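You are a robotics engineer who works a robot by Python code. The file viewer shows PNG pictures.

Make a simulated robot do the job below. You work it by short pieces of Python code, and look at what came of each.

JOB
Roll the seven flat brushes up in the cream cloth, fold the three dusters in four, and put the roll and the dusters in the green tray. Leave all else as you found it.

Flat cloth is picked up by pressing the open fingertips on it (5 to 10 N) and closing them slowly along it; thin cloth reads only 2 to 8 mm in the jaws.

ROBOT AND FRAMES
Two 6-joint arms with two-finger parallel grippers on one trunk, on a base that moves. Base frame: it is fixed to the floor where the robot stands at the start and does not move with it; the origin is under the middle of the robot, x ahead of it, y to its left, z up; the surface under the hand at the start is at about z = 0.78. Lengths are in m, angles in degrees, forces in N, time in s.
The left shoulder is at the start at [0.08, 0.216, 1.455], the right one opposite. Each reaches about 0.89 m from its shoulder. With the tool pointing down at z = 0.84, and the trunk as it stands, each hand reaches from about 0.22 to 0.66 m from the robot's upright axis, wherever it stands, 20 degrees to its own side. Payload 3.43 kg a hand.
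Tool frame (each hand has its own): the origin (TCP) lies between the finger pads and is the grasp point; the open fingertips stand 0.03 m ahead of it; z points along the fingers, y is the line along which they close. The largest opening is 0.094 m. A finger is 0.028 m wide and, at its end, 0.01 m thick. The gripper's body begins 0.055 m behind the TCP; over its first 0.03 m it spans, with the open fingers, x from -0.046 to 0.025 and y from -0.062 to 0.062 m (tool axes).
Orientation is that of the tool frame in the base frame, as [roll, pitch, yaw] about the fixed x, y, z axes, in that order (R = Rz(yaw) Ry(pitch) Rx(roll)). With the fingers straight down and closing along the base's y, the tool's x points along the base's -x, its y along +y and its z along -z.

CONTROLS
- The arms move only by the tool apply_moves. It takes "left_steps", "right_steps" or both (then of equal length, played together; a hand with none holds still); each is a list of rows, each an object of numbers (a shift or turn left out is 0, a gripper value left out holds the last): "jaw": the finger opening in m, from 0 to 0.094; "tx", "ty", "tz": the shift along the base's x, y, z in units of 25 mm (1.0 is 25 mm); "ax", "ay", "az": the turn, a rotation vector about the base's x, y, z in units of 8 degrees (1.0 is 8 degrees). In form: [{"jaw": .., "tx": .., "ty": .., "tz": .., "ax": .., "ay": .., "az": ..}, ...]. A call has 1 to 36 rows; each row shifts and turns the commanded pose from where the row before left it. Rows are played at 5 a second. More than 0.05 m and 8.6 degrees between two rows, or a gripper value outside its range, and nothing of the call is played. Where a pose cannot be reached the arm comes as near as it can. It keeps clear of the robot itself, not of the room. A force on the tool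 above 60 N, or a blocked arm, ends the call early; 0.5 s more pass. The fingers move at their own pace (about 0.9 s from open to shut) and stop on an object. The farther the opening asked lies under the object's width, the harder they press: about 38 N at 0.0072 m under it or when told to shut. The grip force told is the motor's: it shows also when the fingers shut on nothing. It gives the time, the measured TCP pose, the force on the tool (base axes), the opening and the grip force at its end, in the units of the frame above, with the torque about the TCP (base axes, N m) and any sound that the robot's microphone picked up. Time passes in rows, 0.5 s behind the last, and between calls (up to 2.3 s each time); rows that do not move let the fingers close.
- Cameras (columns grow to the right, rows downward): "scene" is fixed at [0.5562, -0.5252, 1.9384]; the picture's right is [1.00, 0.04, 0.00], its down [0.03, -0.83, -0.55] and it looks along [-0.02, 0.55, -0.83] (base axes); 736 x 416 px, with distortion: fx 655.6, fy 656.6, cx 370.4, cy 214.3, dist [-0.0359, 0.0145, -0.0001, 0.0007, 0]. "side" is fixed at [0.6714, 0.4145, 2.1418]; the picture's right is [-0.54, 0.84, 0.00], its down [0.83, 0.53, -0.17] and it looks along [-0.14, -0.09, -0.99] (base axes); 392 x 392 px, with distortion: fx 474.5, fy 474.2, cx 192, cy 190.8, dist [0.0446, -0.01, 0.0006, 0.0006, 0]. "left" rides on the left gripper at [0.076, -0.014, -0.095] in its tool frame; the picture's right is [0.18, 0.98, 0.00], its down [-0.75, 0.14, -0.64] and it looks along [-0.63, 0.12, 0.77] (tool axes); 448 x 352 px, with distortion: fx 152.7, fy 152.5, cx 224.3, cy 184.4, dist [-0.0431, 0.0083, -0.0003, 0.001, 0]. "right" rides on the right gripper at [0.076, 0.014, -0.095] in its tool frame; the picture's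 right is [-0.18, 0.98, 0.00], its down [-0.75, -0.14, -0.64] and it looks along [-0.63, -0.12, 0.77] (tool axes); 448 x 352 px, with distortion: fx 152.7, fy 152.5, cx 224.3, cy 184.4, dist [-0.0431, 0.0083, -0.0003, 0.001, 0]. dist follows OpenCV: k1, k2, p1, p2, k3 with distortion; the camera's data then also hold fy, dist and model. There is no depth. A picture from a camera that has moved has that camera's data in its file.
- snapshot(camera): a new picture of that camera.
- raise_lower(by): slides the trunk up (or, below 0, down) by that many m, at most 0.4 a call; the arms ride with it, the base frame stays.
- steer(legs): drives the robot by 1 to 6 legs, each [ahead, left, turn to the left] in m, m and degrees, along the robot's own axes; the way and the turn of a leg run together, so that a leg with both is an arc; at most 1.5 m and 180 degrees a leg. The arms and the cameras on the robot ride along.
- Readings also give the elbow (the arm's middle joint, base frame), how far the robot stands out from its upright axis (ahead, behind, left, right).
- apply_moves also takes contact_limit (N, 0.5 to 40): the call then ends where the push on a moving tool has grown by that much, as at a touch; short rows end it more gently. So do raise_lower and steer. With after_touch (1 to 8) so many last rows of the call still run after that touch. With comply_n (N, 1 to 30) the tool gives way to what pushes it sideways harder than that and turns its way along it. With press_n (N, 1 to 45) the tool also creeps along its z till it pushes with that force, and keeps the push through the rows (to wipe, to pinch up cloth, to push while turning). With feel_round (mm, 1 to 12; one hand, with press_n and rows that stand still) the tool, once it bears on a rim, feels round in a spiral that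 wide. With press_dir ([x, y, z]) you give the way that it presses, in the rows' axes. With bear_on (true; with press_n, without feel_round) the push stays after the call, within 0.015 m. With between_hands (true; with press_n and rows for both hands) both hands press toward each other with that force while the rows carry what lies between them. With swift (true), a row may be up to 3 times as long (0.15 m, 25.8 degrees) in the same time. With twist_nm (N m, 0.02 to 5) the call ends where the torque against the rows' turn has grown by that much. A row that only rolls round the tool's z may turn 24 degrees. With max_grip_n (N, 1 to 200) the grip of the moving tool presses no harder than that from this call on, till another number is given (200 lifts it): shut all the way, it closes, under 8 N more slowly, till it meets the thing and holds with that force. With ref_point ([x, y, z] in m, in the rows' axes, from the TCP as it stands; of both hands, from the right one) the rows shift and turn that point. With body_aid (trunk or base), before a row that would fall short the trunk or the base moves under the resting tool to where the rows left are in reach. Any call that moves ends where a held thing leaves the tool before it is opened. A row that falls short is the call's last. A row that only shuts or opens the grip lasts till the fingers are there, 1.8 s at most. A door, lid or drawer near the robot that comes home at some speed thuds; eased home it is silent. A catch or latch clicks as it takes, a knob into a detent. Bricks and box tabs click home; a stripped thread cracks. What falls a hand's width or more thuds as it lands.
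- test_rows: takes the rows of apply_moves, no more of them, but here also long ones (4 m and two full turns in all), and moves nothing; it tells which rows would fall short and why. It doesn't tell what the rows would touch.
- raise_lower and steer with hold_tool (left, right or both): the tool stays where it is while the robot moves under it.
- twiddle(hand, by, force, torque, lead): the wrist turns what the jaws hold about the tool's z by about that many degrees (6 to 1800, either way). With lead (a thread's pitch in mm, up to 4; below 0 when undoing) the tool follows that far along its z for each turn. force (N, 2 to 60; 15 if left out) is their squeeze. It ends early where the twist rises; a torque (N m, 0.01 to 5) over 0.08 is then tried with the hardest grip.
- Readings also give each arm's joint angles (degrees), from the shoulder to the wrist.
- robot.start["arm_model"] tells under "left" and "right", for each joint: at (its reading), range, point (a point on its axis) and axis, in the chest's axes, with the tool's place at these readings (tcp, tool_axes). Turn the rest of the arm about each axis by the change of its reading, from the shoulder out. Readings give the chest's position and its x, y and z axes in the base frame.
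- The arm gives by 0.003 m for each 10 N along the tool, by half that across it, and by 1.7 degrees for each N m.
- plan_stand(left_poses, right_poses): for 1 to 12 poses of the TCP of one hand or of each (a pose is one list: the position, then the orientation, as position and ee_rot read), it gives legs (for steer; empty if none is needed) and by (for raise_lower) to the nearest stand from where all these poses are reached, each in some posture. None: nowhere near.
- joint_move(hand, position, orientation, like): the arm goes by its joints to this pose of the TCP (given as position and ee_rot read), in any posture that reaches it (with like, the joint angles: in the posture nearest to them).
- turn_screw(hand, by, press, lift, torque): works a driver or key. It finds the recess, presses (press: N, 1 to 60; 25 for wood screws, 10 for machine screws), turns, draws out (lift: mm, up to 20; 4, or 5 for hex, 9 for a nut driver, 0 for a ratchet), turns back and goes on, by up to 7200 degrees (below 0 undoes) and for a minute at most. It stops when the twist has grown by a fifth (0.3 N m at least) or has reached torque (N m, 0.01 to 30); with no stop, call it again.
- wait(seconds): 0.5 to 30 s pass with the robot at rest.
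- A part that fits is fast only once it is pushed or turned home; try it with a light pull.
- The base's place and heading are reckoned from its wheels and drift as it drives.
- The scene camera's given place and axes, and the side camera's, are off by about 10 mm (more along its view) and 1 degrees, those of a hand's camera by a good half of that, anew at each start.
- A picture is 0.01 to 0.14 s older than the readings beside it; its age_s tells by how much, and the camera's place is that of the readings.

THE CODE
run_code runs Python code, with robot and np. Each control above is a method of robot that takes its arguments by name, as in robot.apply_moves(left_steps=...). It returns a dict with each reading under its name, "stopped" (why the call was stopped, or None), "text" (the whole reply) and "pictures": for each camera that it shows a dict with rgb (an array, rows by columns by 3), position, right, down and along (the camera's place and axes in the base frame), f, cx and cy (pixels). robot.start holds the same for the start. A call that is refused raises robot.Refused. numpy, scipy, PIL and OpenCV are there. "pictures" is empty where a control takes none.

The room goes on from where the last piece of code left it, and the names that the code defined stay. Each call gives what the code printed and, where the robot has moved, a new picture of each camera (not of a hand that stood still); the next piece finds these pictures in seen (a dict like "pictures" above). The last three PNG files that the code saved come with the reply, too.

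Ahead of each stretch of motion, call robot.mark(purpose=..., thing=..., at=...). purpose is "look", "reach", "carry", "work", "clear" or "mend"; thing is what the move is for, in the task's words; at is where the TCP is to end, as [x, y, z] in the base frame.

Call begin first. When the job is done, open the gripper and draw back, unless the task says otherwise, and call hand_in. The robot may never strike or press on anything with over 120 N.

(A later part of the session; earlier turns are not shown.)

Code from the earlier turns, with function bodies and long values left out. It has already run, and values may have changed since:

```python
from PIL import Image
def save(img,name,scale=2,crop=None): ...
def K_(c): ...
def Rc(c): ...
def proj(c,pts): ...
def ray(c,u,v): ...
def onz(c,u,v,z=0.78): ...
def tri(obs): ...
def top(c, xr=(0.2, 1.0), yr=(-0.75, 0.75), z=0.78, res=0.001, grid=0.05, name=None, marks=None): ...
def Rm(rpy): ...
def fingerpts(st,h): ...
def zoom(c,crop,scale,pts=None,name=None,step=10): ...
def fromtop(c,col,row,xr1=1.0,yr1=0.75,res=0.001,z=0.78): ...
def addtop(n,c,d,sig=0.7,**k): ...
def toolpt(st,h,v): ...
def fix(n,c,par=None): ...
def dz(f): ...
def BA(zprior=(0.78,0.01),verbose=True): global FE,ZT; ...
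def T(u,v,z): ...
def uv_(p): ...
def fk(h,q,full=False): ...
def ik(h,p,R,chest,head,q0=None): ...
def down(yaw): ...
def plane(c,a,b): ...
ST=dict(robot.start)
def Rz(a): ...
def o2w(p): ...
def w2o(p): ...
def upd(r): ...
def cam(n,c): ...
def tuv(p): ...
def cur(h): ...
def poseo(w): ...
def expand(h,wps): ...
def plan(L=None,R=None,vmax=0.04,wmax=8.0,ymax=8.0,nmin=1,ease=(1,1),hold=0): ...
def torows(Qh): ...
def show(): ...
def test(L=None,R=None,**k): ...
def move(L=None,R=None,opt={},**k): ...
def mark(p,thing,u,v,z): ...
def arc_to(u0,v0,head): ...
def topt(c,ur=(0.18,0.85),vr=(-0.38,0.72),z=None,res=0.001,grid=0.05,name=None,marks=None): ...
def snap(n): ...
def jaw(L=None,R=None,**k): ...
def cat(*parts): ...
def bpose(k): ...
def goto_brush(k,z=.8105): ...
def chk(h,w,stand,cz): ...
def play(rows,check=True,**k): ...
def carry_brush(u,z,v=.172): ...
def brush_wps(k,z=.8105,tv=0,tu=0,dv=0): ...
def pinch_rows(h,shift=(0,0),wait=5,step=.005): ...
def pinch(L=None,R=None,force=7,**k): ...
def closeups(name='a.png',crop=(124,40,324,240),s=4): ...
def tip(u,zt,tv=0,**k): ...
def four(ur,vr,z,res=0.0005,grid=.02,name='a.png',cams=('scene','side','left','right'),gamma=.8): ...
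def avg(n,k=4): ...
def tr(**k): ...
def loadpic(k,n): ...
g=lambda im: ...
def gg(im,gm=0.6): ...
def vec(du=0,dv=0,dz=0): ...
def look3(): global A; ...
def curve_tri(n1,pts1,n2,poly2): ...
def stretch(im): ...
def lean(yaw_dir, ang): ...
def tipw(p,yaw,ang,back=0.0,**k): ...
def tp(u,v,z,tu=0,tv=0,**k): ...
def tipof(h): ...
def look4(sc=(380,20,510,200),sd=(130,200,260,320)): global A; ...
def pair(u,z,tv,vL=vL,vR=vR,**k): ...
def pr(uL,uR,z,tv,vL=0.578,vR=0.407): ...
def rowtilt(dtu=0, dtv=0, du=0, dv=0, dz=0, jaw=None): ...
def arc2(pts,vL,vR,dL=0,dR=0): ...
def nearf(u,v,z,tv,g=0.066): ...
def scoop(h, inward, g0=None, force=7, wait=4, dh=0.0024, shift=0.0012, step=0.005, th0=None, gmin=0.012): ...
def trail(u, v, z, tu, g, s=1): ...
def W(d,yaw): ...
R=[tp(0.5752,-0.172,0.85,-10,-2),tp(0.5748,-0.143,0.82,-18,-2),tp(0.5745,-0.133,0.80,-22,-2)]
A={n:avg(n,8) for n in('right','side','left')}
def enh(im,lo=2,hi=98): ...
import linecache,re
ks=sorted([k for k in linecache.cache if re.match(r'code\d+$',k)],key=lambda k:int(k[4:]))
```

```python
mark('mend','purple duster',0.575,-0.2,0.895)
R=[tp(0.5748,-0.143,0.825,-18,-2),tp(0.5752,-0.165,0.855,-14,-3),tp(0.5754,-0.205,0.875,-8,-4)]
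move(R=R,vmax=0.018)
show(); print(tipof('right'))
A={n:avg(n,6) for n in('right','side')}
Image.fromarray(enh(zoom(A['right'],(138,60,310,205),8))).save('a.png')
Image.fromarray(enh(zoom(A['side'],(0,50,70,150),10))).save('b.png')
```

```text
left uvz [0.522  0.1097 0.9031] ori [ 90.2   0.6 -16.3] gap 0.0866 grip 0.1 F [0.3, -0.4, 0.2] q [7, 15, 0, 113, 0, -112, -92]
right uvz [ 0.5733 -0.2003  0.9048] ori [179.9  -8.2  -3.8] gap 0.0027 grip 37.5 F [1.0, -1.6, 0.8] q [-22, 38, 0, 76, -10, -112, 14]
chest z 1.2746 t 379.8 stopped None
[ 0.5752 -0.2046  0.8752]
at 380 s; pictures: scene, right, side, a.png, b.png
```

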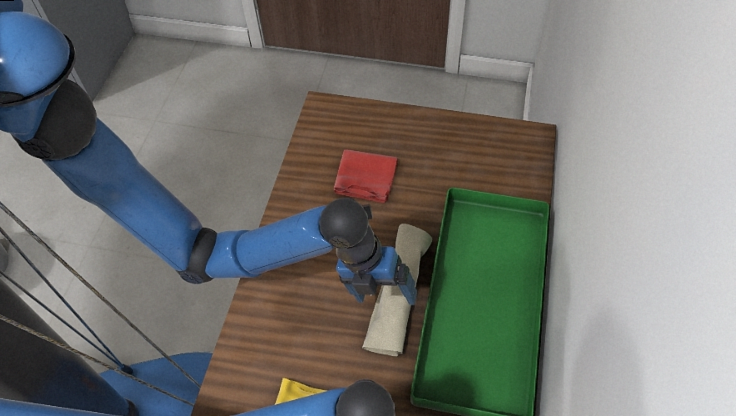

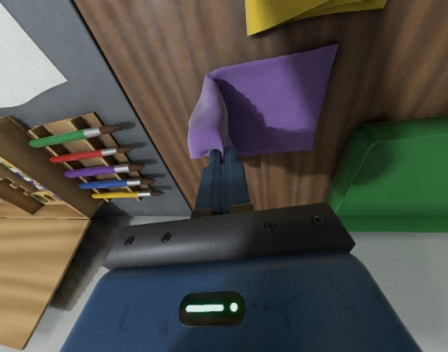

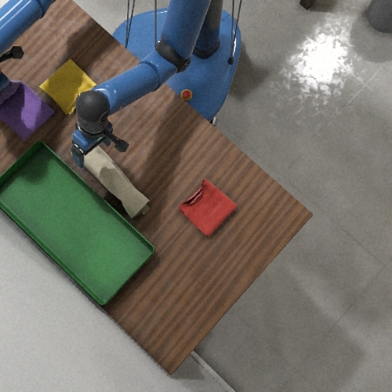

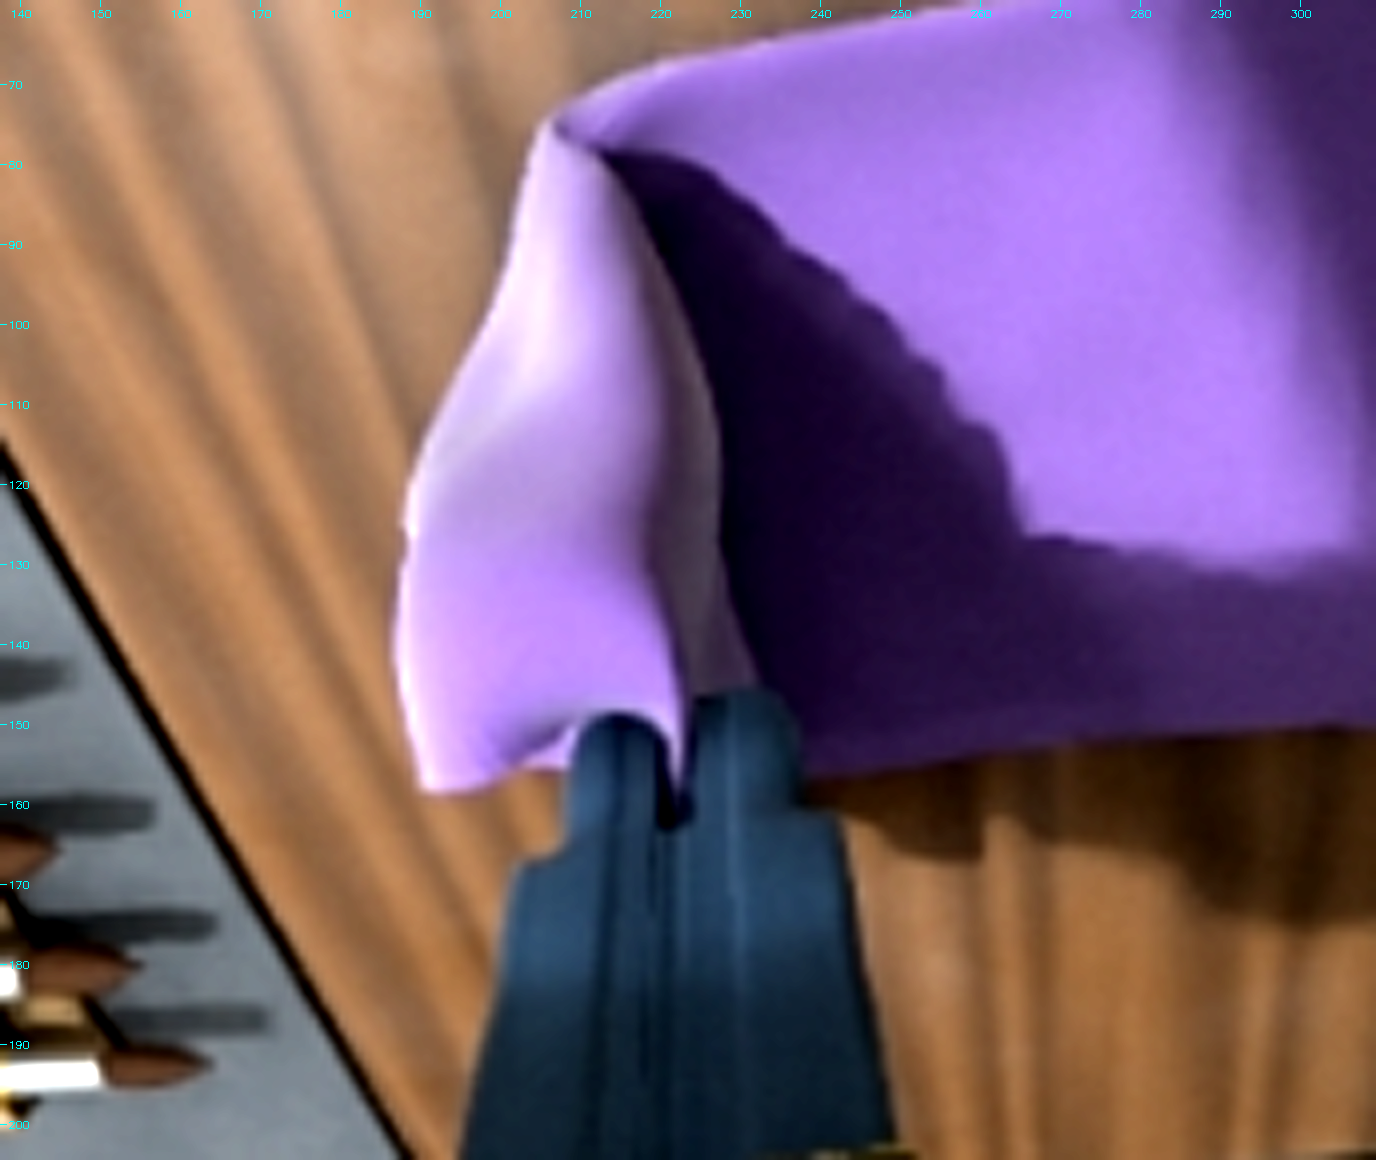

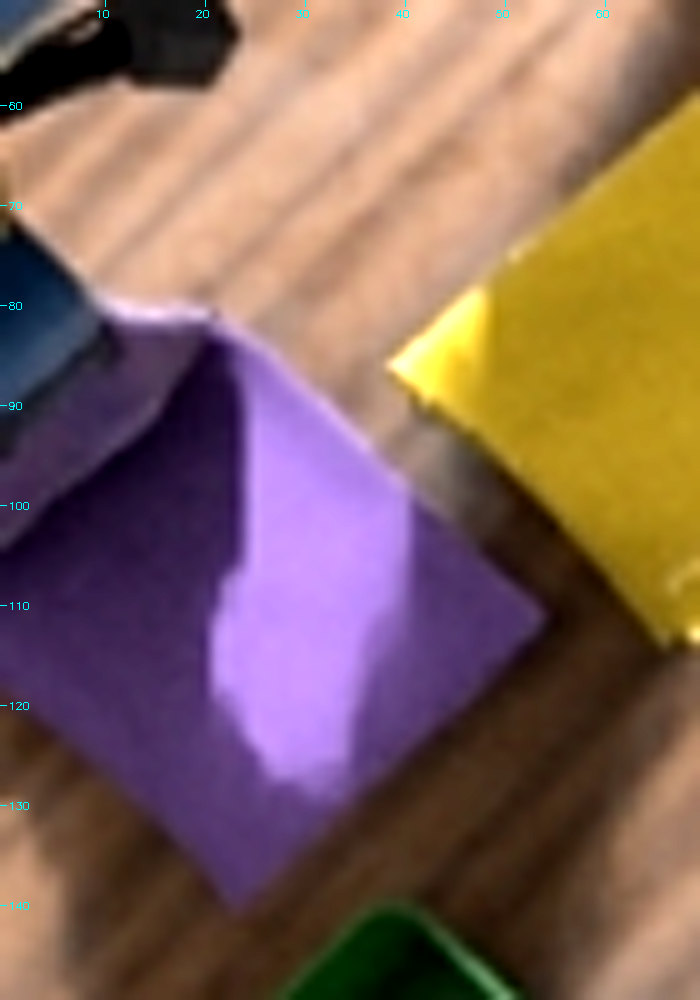

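```python
mark('mend','purple duster',0.5757,-0.318,0.822)
R=[tp(0.5756,-0.255,0.868,5,-2),tp(0.5757,-0.292,0.835,14,0),tp(0.5757,-0.306,0.806,16,0),tp(0.5757,-0.309,0.793,14,0)]
move(R=R,vmax=0.016)
show(); print(tipof('right'))
A={n:avg(n,6) for n in('right','side')}
Image.fromarray(enh(zoom(A['right'],(138,60,310,215),7))).save('a.png')
four((0.45,0.70),(-0.38,-0.03),0.783,res=0.0005,grid=0.02,name='b.png',cams=('side','right'))
```

```text
left uvz [0.5219 0.1097 0.9032] ori [ 90.2   0.6 -16.3] gap 0.0866 grip 0.1 F [0.6, -0.5, 0.0] q [7, 15, 0, 113, 0, -112, -92]
right uvz [ 0.5758 -0.3167  0.8216] ori [179.8  14.2  -0.1] gap 0.0027 grip 37.8 F [0.5, -0.5, 1.7] q [-2, 33, 0, 69, 14, -102, 0]
chest z 1.2746 t 382.8 stopped None
[ 0.5759 -0.3094  0.7925]
at 383 s; pictures: scene, right, side, a.png, b.png
```

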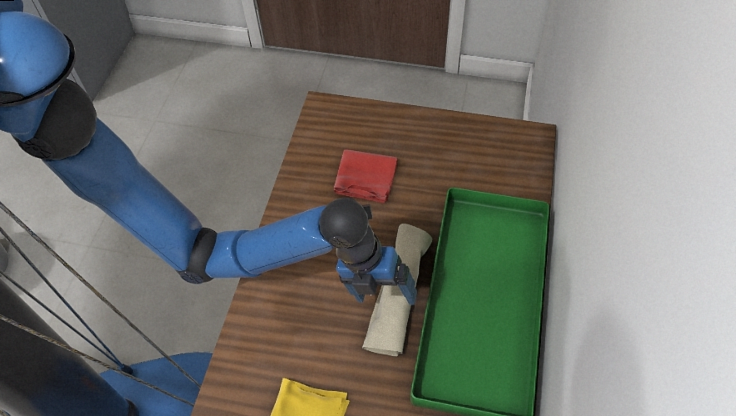

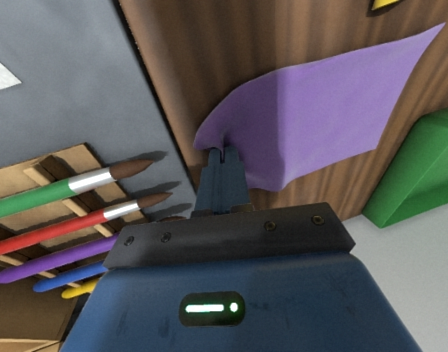

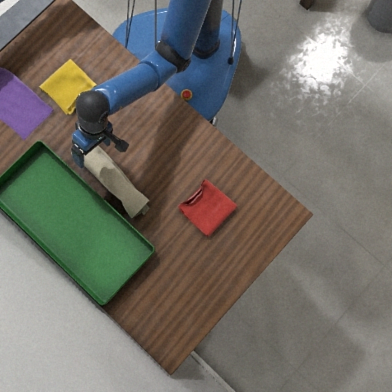

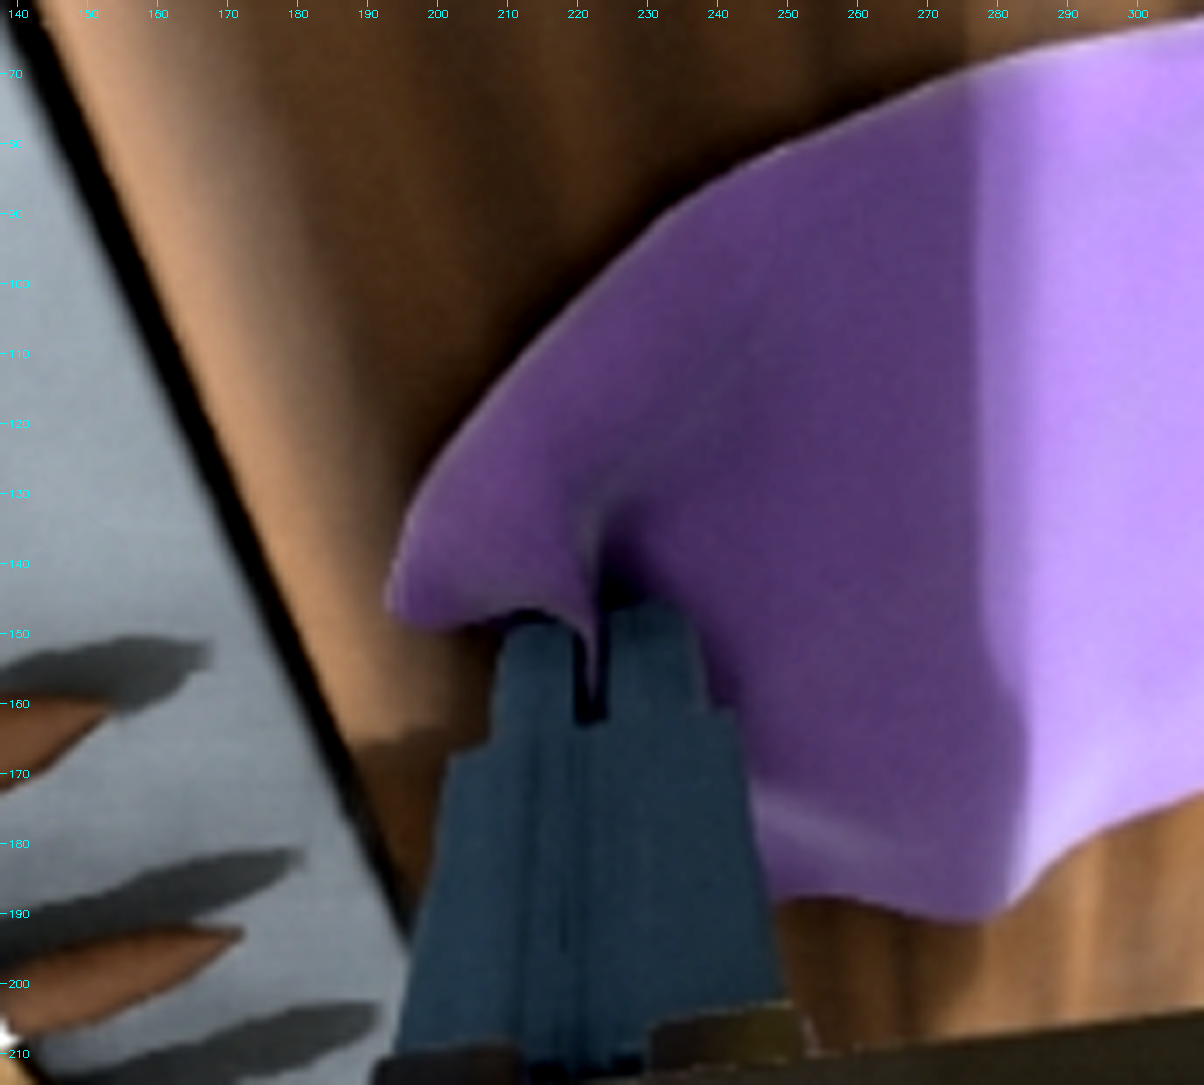

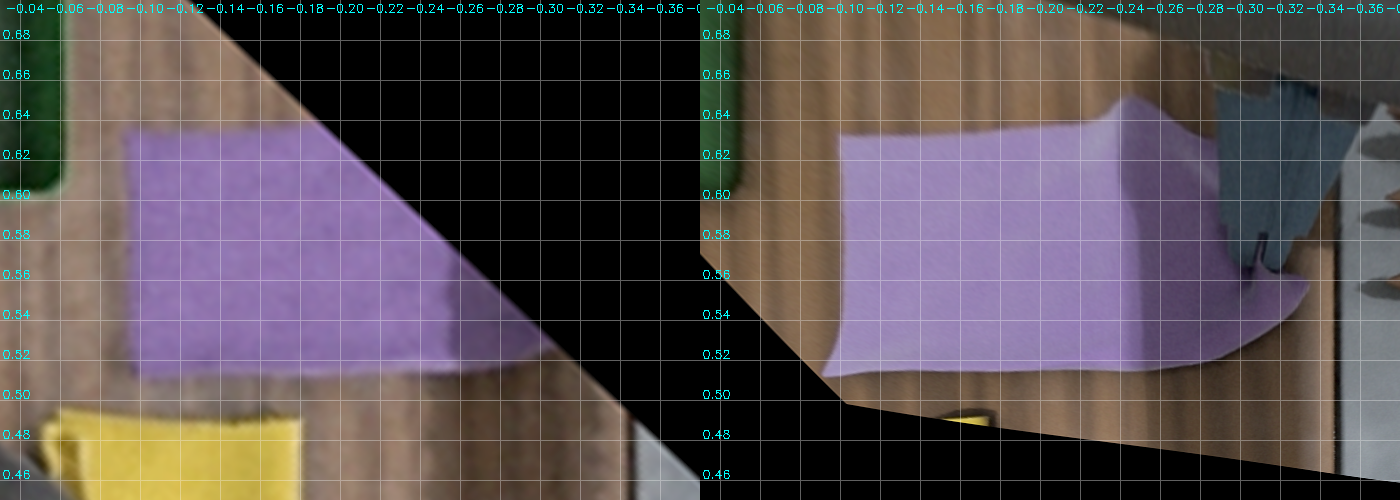

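```python
mark('mend','purple duster',0.5757,-0.305,0.86)
R=[tp(0.5757,-0.309,0.795,12,0,jaw=0.03),tp(0.5757,-0.311,0.812,8,0,jaw=0.04),tp(0.5757,-0.306,0.835,3,0,jaw=0.052)]
move(R=R,vmax=0.016)
show(); print(tipof('right'))
A={n:avg(n,6) for n in('right','side')}
Image.fromarray(enh(zoom(A['right'],(158,60,330,215),7))).save('a.png')
four((0.45,0.70),(-0.38,-0.03),0.783,res=0.0005,grid=0.02,name='b.png',cams=('side','right'))
```

```text
left uvz [0.5219 0.1097 0.9032] ori [ 90.2   0.6 -16.3] gap 0.0866 grip 0.1 F [0.5, -0.5, 0.3] q [7, 15, 0, 113, 0, -112, -92]
right uvz [ 0.5756 -0.3071  0.8649] ori [179.8   2.9   0.3] gap 0.0528 grip 0.1 F [-0.5, 0.0, 1.4] q [-7, 35, 0, 75, 3, -110, 4]
chest z 1.2746 t 384.7 stopped None
[ 0.5754 -0.3056  0.8349]
at 385 s; pictures: scene, right, side, a.png, b.png
```

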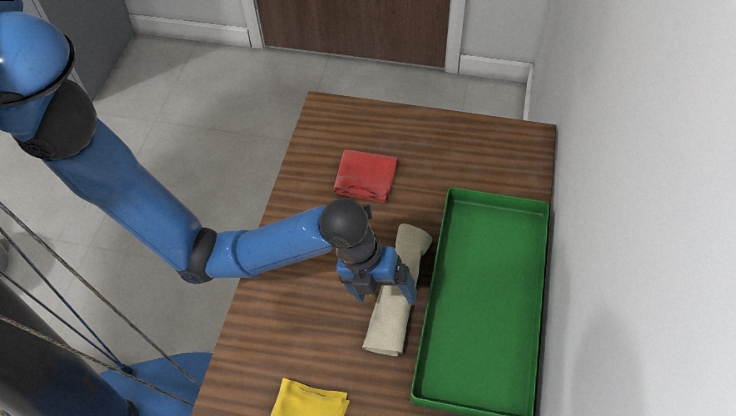

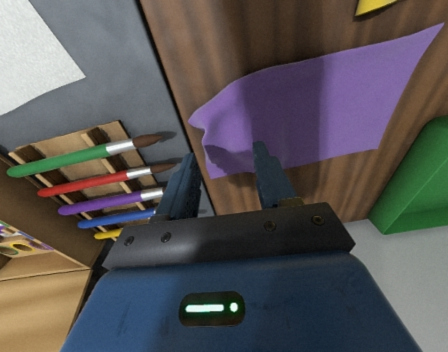

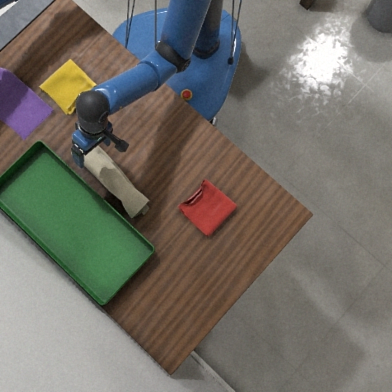

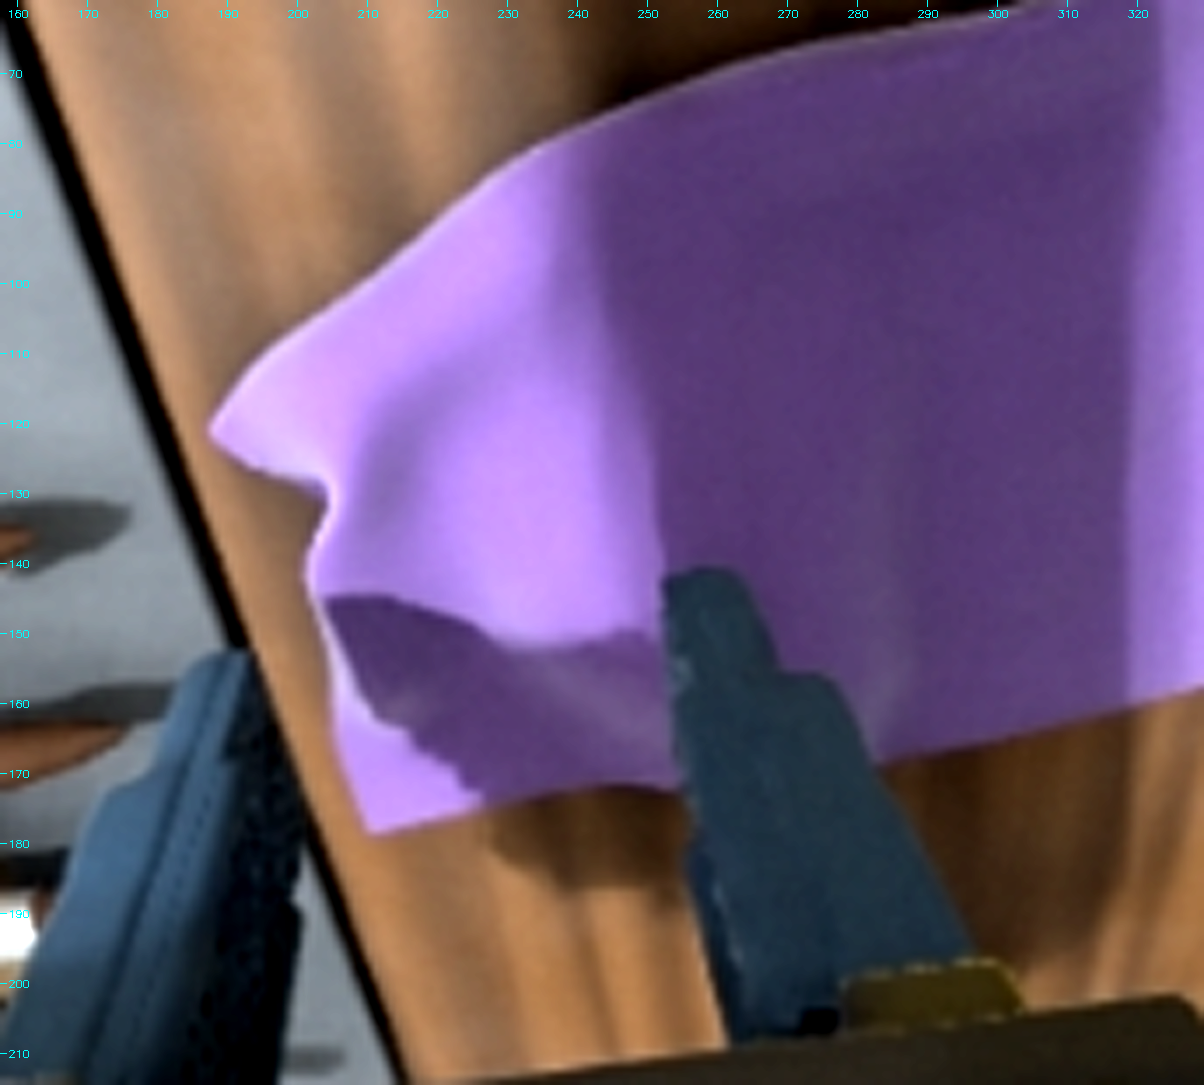

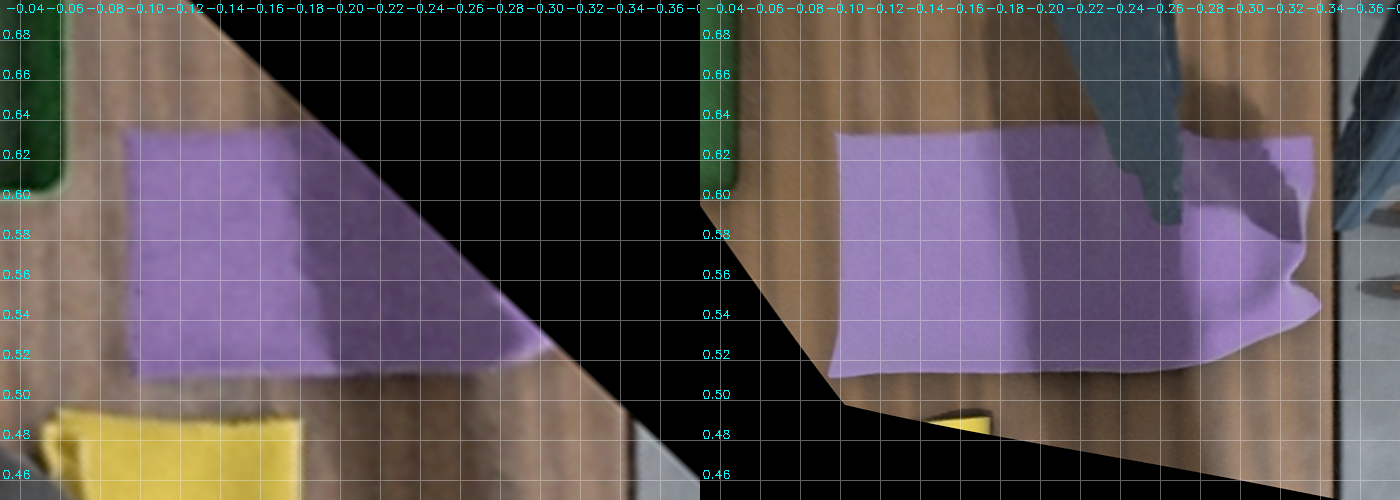

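```python
mark('mend','purple duster',0.572,-0.117,0.842)
move(R=[tp(0.573,-0.21,0.83,0,0),tp(0.572,-0.118,0.81,-2.6,0,jaw=0.053)],vmax=0.04)
show(); print(tipof('right'))
A={n:avg(n,6) for n in('right','side')}
Image.fromarray(enh(zoom(A['right'],(110,60,310,215),6))).save('a.png')
four((0.48,0.66),(-0.24,-0.04),0.783,res=0.0003,grid=0.01,name='b.png',cams=('side','right'))
for w in [tp(0.572,-0.21,1.005,0,-15),tp(0.572,-0.21,1.005,0,-22),tp(0.572,-0.10,0.875,5,-5),tp(0.572,-0.18,0.80,20,0),tp(0.572,-0.12,0.782,-6,0)]:
    print([chk('right',W(w,180),(-0.035,-0.12,-14.5),cz) for cz in(1.275,1.31)])
```

```text
left uvz [0.5219 0.1097 0.9032] ori [ 90.2   0.6 -16.3] gap 0.0866 grip 0.0 F [0.6, -0.6, 0.2] q [7, 15, 0, 113, 0, -112, -92]
right uvz [ 0.5718 -0.1162  0.8403] ori [179.7  -2.8   0. ] gap 0.0528 grip 0.2 F [0.8, -0.7, 1.0] q [-28, 43, 0, 56, -3, -100, 23]
chest z 1.2746 t 386.6 stopped None
[ 0.5718 -0.1177  0.8103]
[([-20, 36, 0, 101, -5, -115, 12], 27.8, 0.458), ([-20, 35, 0, 98, -5, -115, 13], 12.7, 0.454)]
[([-21, 34, 0, 105, -7, -115, 12], 11.2, 0.448), ([-21, 32, 0, 103, -7, -114, 12], 0.0, 0.44)]
[([-27, 40, 0, 73, 3, -106, 24], 0.0, 0.453), ([-27, 38, 0, 69, 3, -101, 24], 0.0, 0.446)]
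[([-13, 34, 0, 68, 20, -98, 12], 0.0, 0.467), ([-13, 33, 0, 62, 20, -92, 10], 0.0, 0.463)]
[([-29, 44, 0, 48, -5, -95, 24], 0.0, 0.46), ([-29, 46, 0, 39, -5, -87, 25], 0.0, 0.467)]
at 387 s; pictures: scene, right, side, a.png, b.png
```

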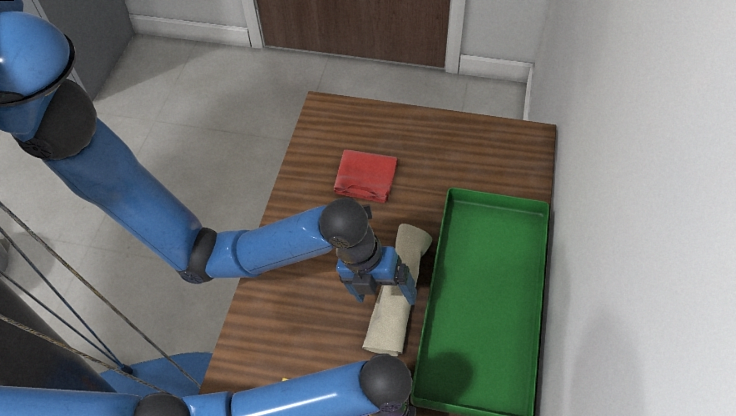

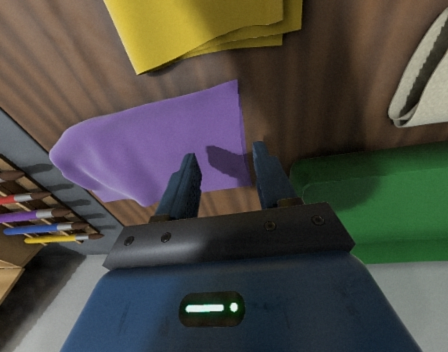

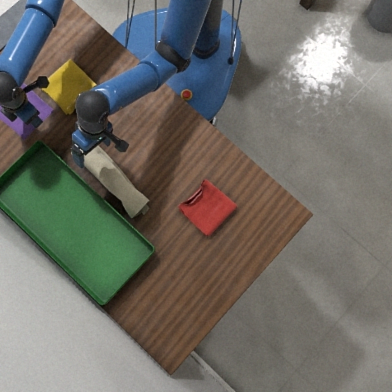

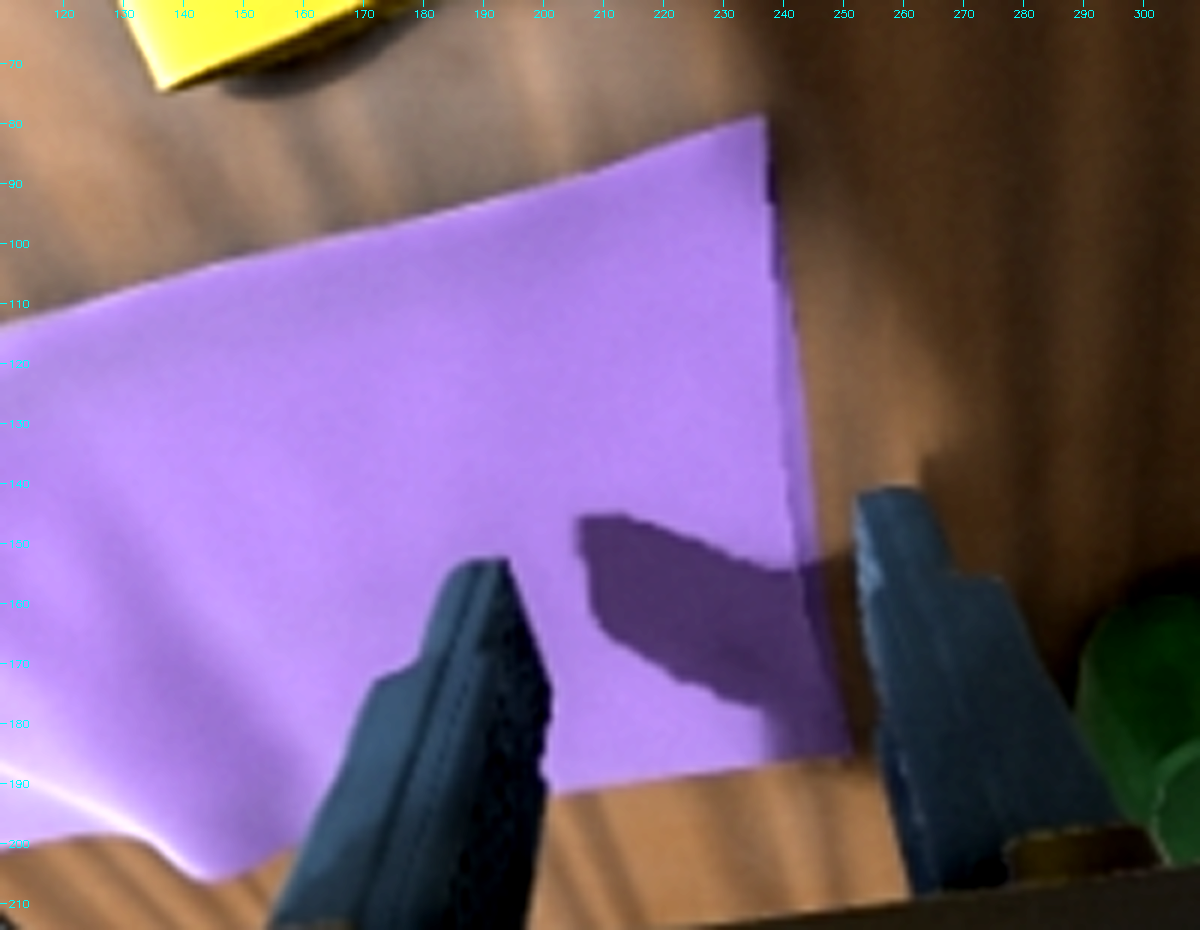

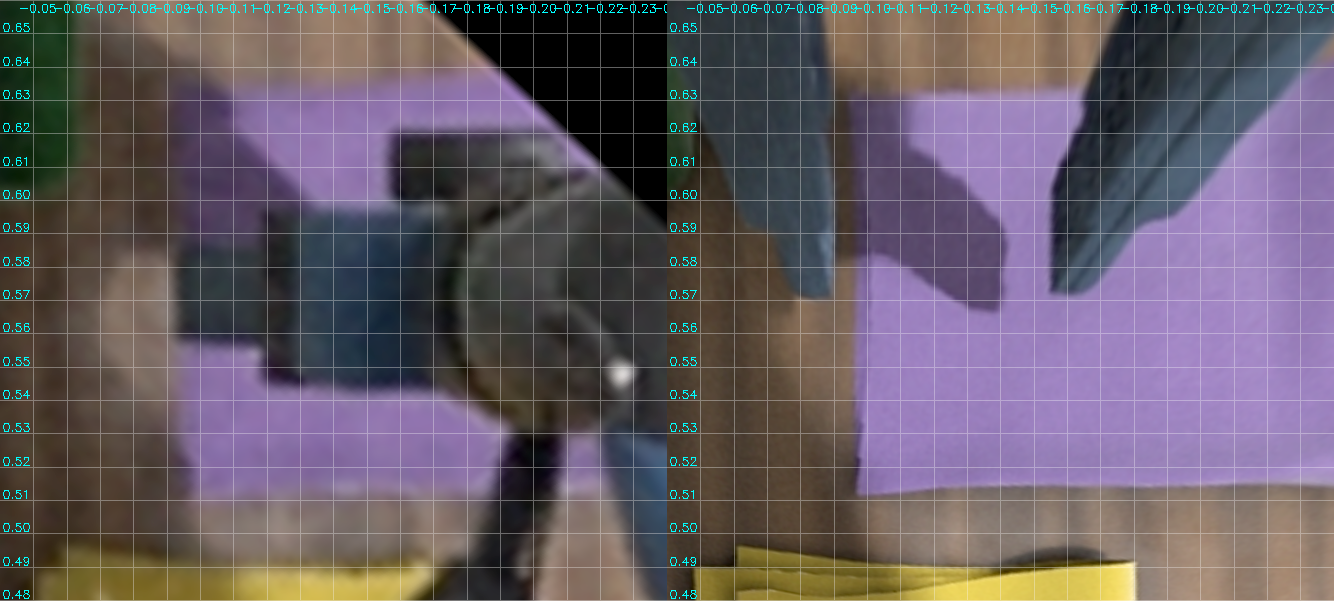

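```python
mark('mend','purple duster',0.572,-0.125,0.812)
move(R=[tp(0.572,-0.1185,0.7855,-2.6,0,yaw=180)],vmax=0.015)
scoop('right',(0,-1))
show(); print(tipof('right'))
A={n:avg(n,6) for n in('right','side')}
Image.fromarray(enh(zoom(A['right'],(130,60,300,215),7))).save('a.png')
four((0.48,0.68),(-0.36,-0.04),0.783,res=0.0004,grid=0.02,name='b.png',cams=('side','right'))
```

```text
left uvz [0.5214 0.11   0.9034] ori [ 90.2   0.6 -16.3] gap 0.0866 grip 0.1 F [0.6, -0.4, 0.1] q [7, 15, 0, 113, 0, -112, -92]
right uvz [ 0.5728 -0.1258  0.8126] ori [180.1  -6.2  -0.1] gap 0.0065 grip 27.3 F [0.9, 0.1, 6.9] q [-28, 43, 0, 50, -6, -96, 23]
chest z 1.2746 t 390.6 stopped None
[ 0.5729 -0.129   0.7828]
at 391 s; pictures: scene, right, side, a.png, b.png
```

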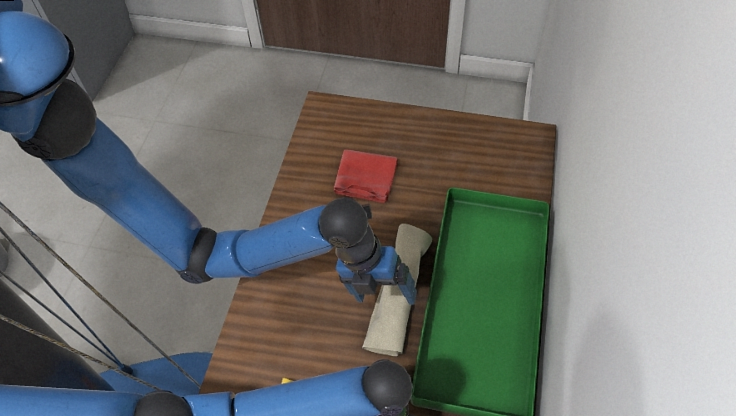

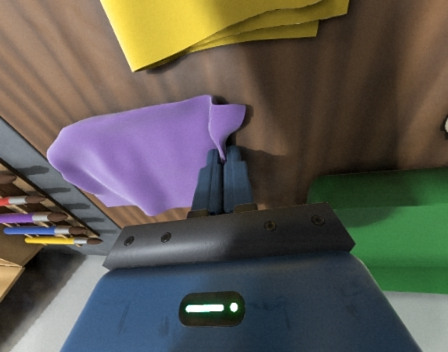

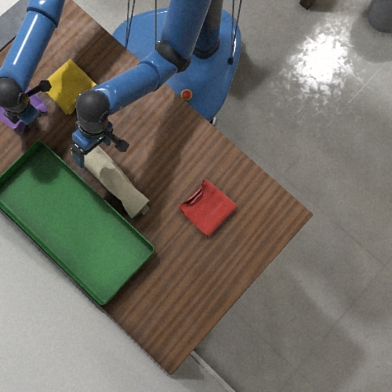

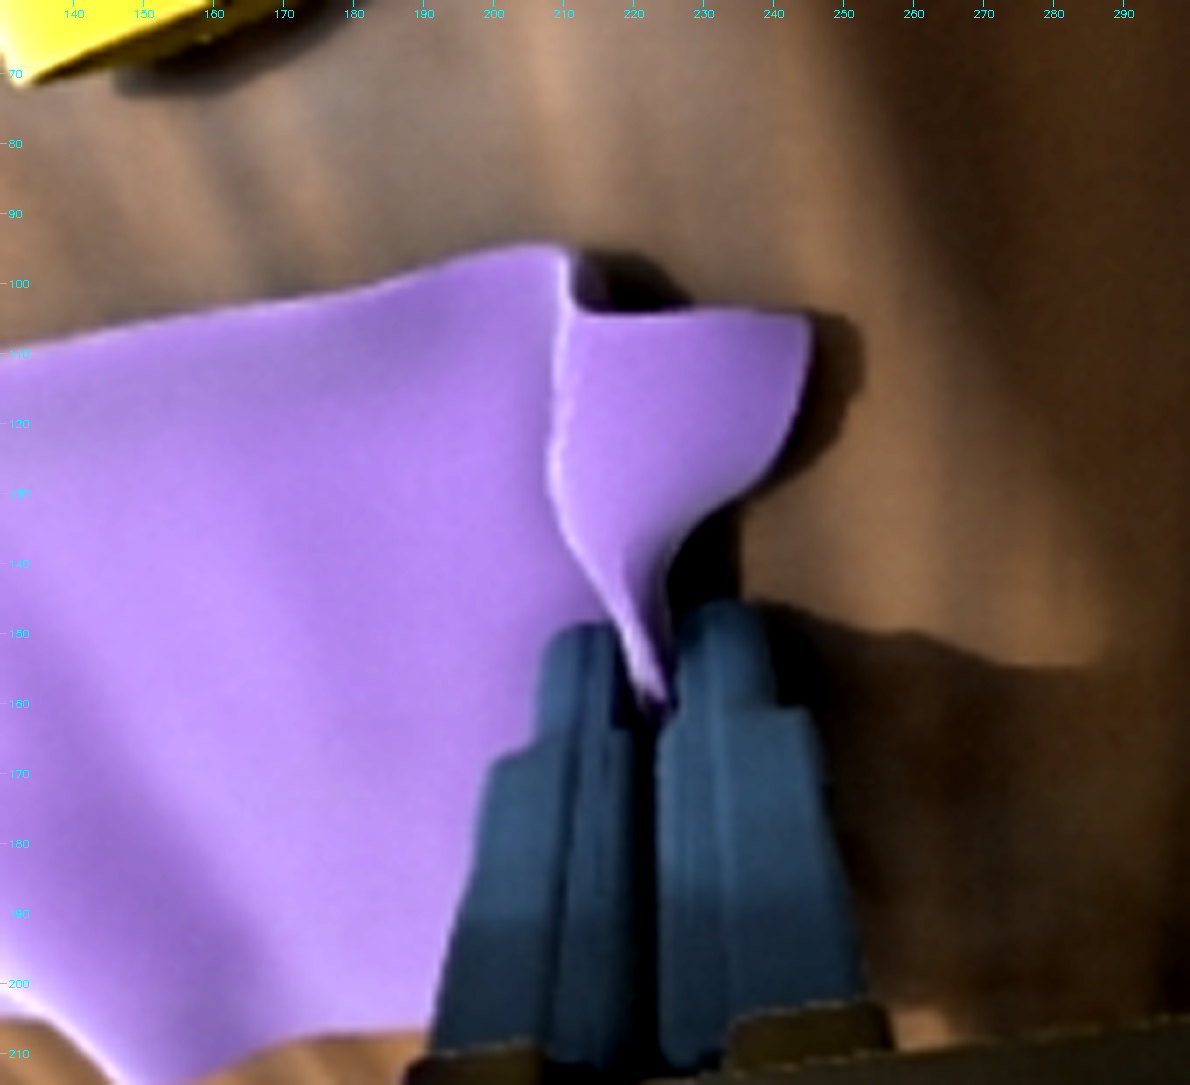

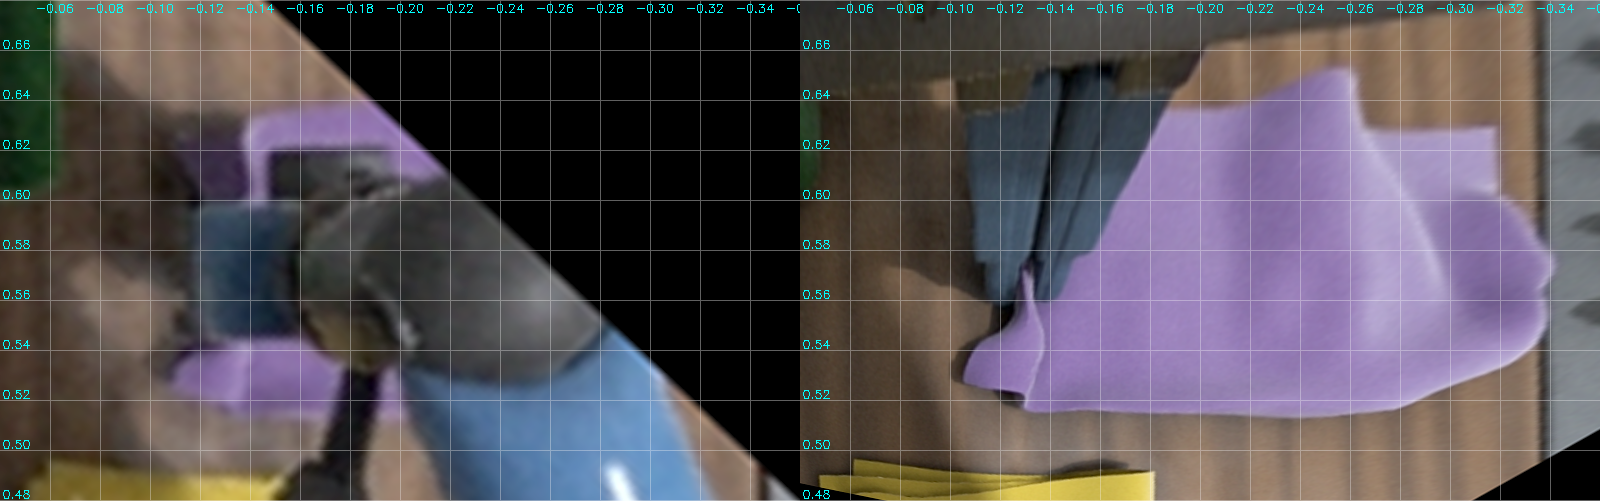

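```python
for w in [tp(0.572,-0.19,0.92,22,0),tp(0.572,-0.21,1.005,22,0),tp(0.572,-0.21,1.005,28,0),tp(0.572,-0.10,0.875,12,0),tp(0.572,-0.18,0.80,20,0),tp(0.572,-0.20,0.79,10,0)]:
    print([chk('right',W(w,180),(-0.035,-0.12,-14.5),cz) for cz in(1.275,1.36,1.38)])
```

```text
[([-11, 38, 0, 81, 24, -115, 18], 0.0, 0.487), ([-11, 34, 0, 73, 22, -103, 13], 0.0, 0.471), ([-11, 33, 0, 70, 22, -100, 11], 0.0, 0.467)]
[([-8, 40, 0, 90, 30, -115, 22], 38.5, 0.502), ([-9, 38, 0, 82, 25, -115, 16], 2.8, 0.492), ([-9, 37, 0, 80, 24, -113, 15], 0.0, 0.488)]
[([-6, 40, 0, 89, 36, -115, 23], 29.8, 0.506), ([-7, 37, 0, 81, 31, -114, 16], 0.0, 0.492), ([-7, 36, 0, 80, 30, -111, 15], 0.0, 0.488)]
[([-24, 41, 0, 69, 12, -106, 23], 0.0, 0.465), ([-24, 39, 0, 58, 11, -93, 20], 0.0, 0.458), ([-24, 39, 0, 54, 11, -89, 20], 0.0, 0.458)]
[([-13, 34, 0, 68, 20, -98, 12], 0.0, 0.467), ([-13, 35, 0, 51, 20, -83, 6], 0.0, 0.471), ([-13, 36, 0, 45, 20, -78, 5], 0.0, 0.475)]
[([-15, 34, 0, 67, 10, -99, 12], 0.0, 0.462), ([-15, 36, 0, 49, 10, -83, 9], 0.0, 0.47), ([-15, 37, 0, 43, 10, -78, 9], 0.0, 0.474)]
at 391 s; pictures: none, as the robot has not moved
```

```python
mark('mend','purple duster',0.572,-0.205,1.04)
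move(R=[tp(0.5725,-0.134,0.812,-4,0),tp(0.572,-0.158,0.862,8,0),tp(0.572,-0.195,0.912,22,0)],vmax=0.02,ease=(1,0))
upd(robot.raise_lower(by=0.1))
show(); print(tipof('right'))
A={n:avg(n,6) for n in('right','side','left')}
Image.fromarray(enh(zoom(A['right'],(150,60,320,215),7))).save('a.png')
Image.fromarray(enh(zoom(A['side'],(0,30,80,150),9))).save('b.png')
Image.fromarray(A['left']['rgb']).resize((896,704)).save('c.png')
```

```text
left uvz [0.5227 0.1096 1.0024] ori [ 90.2   0.6 -16.3] gap 0.0866 grip 0.1 F [0.6, -0.5, -0.4] q [7, 15, 0, 113, 0, -112, -92]
right uvz [ 0.5713 -0.2071  1.0364] ori [180.   21.7  -0.2] gap 0.0057 grip 24.1 F [-0.6, -0.7, 1.5] q [-11, 37, 0, 81, 24, -114, 17]
chest z 1.3741 t 394.9 stopped None
[ 0.5714 -0.196   1.0085]
at 396 s; pictures: scene, right, left, side, a.png, b.png, c.png
```

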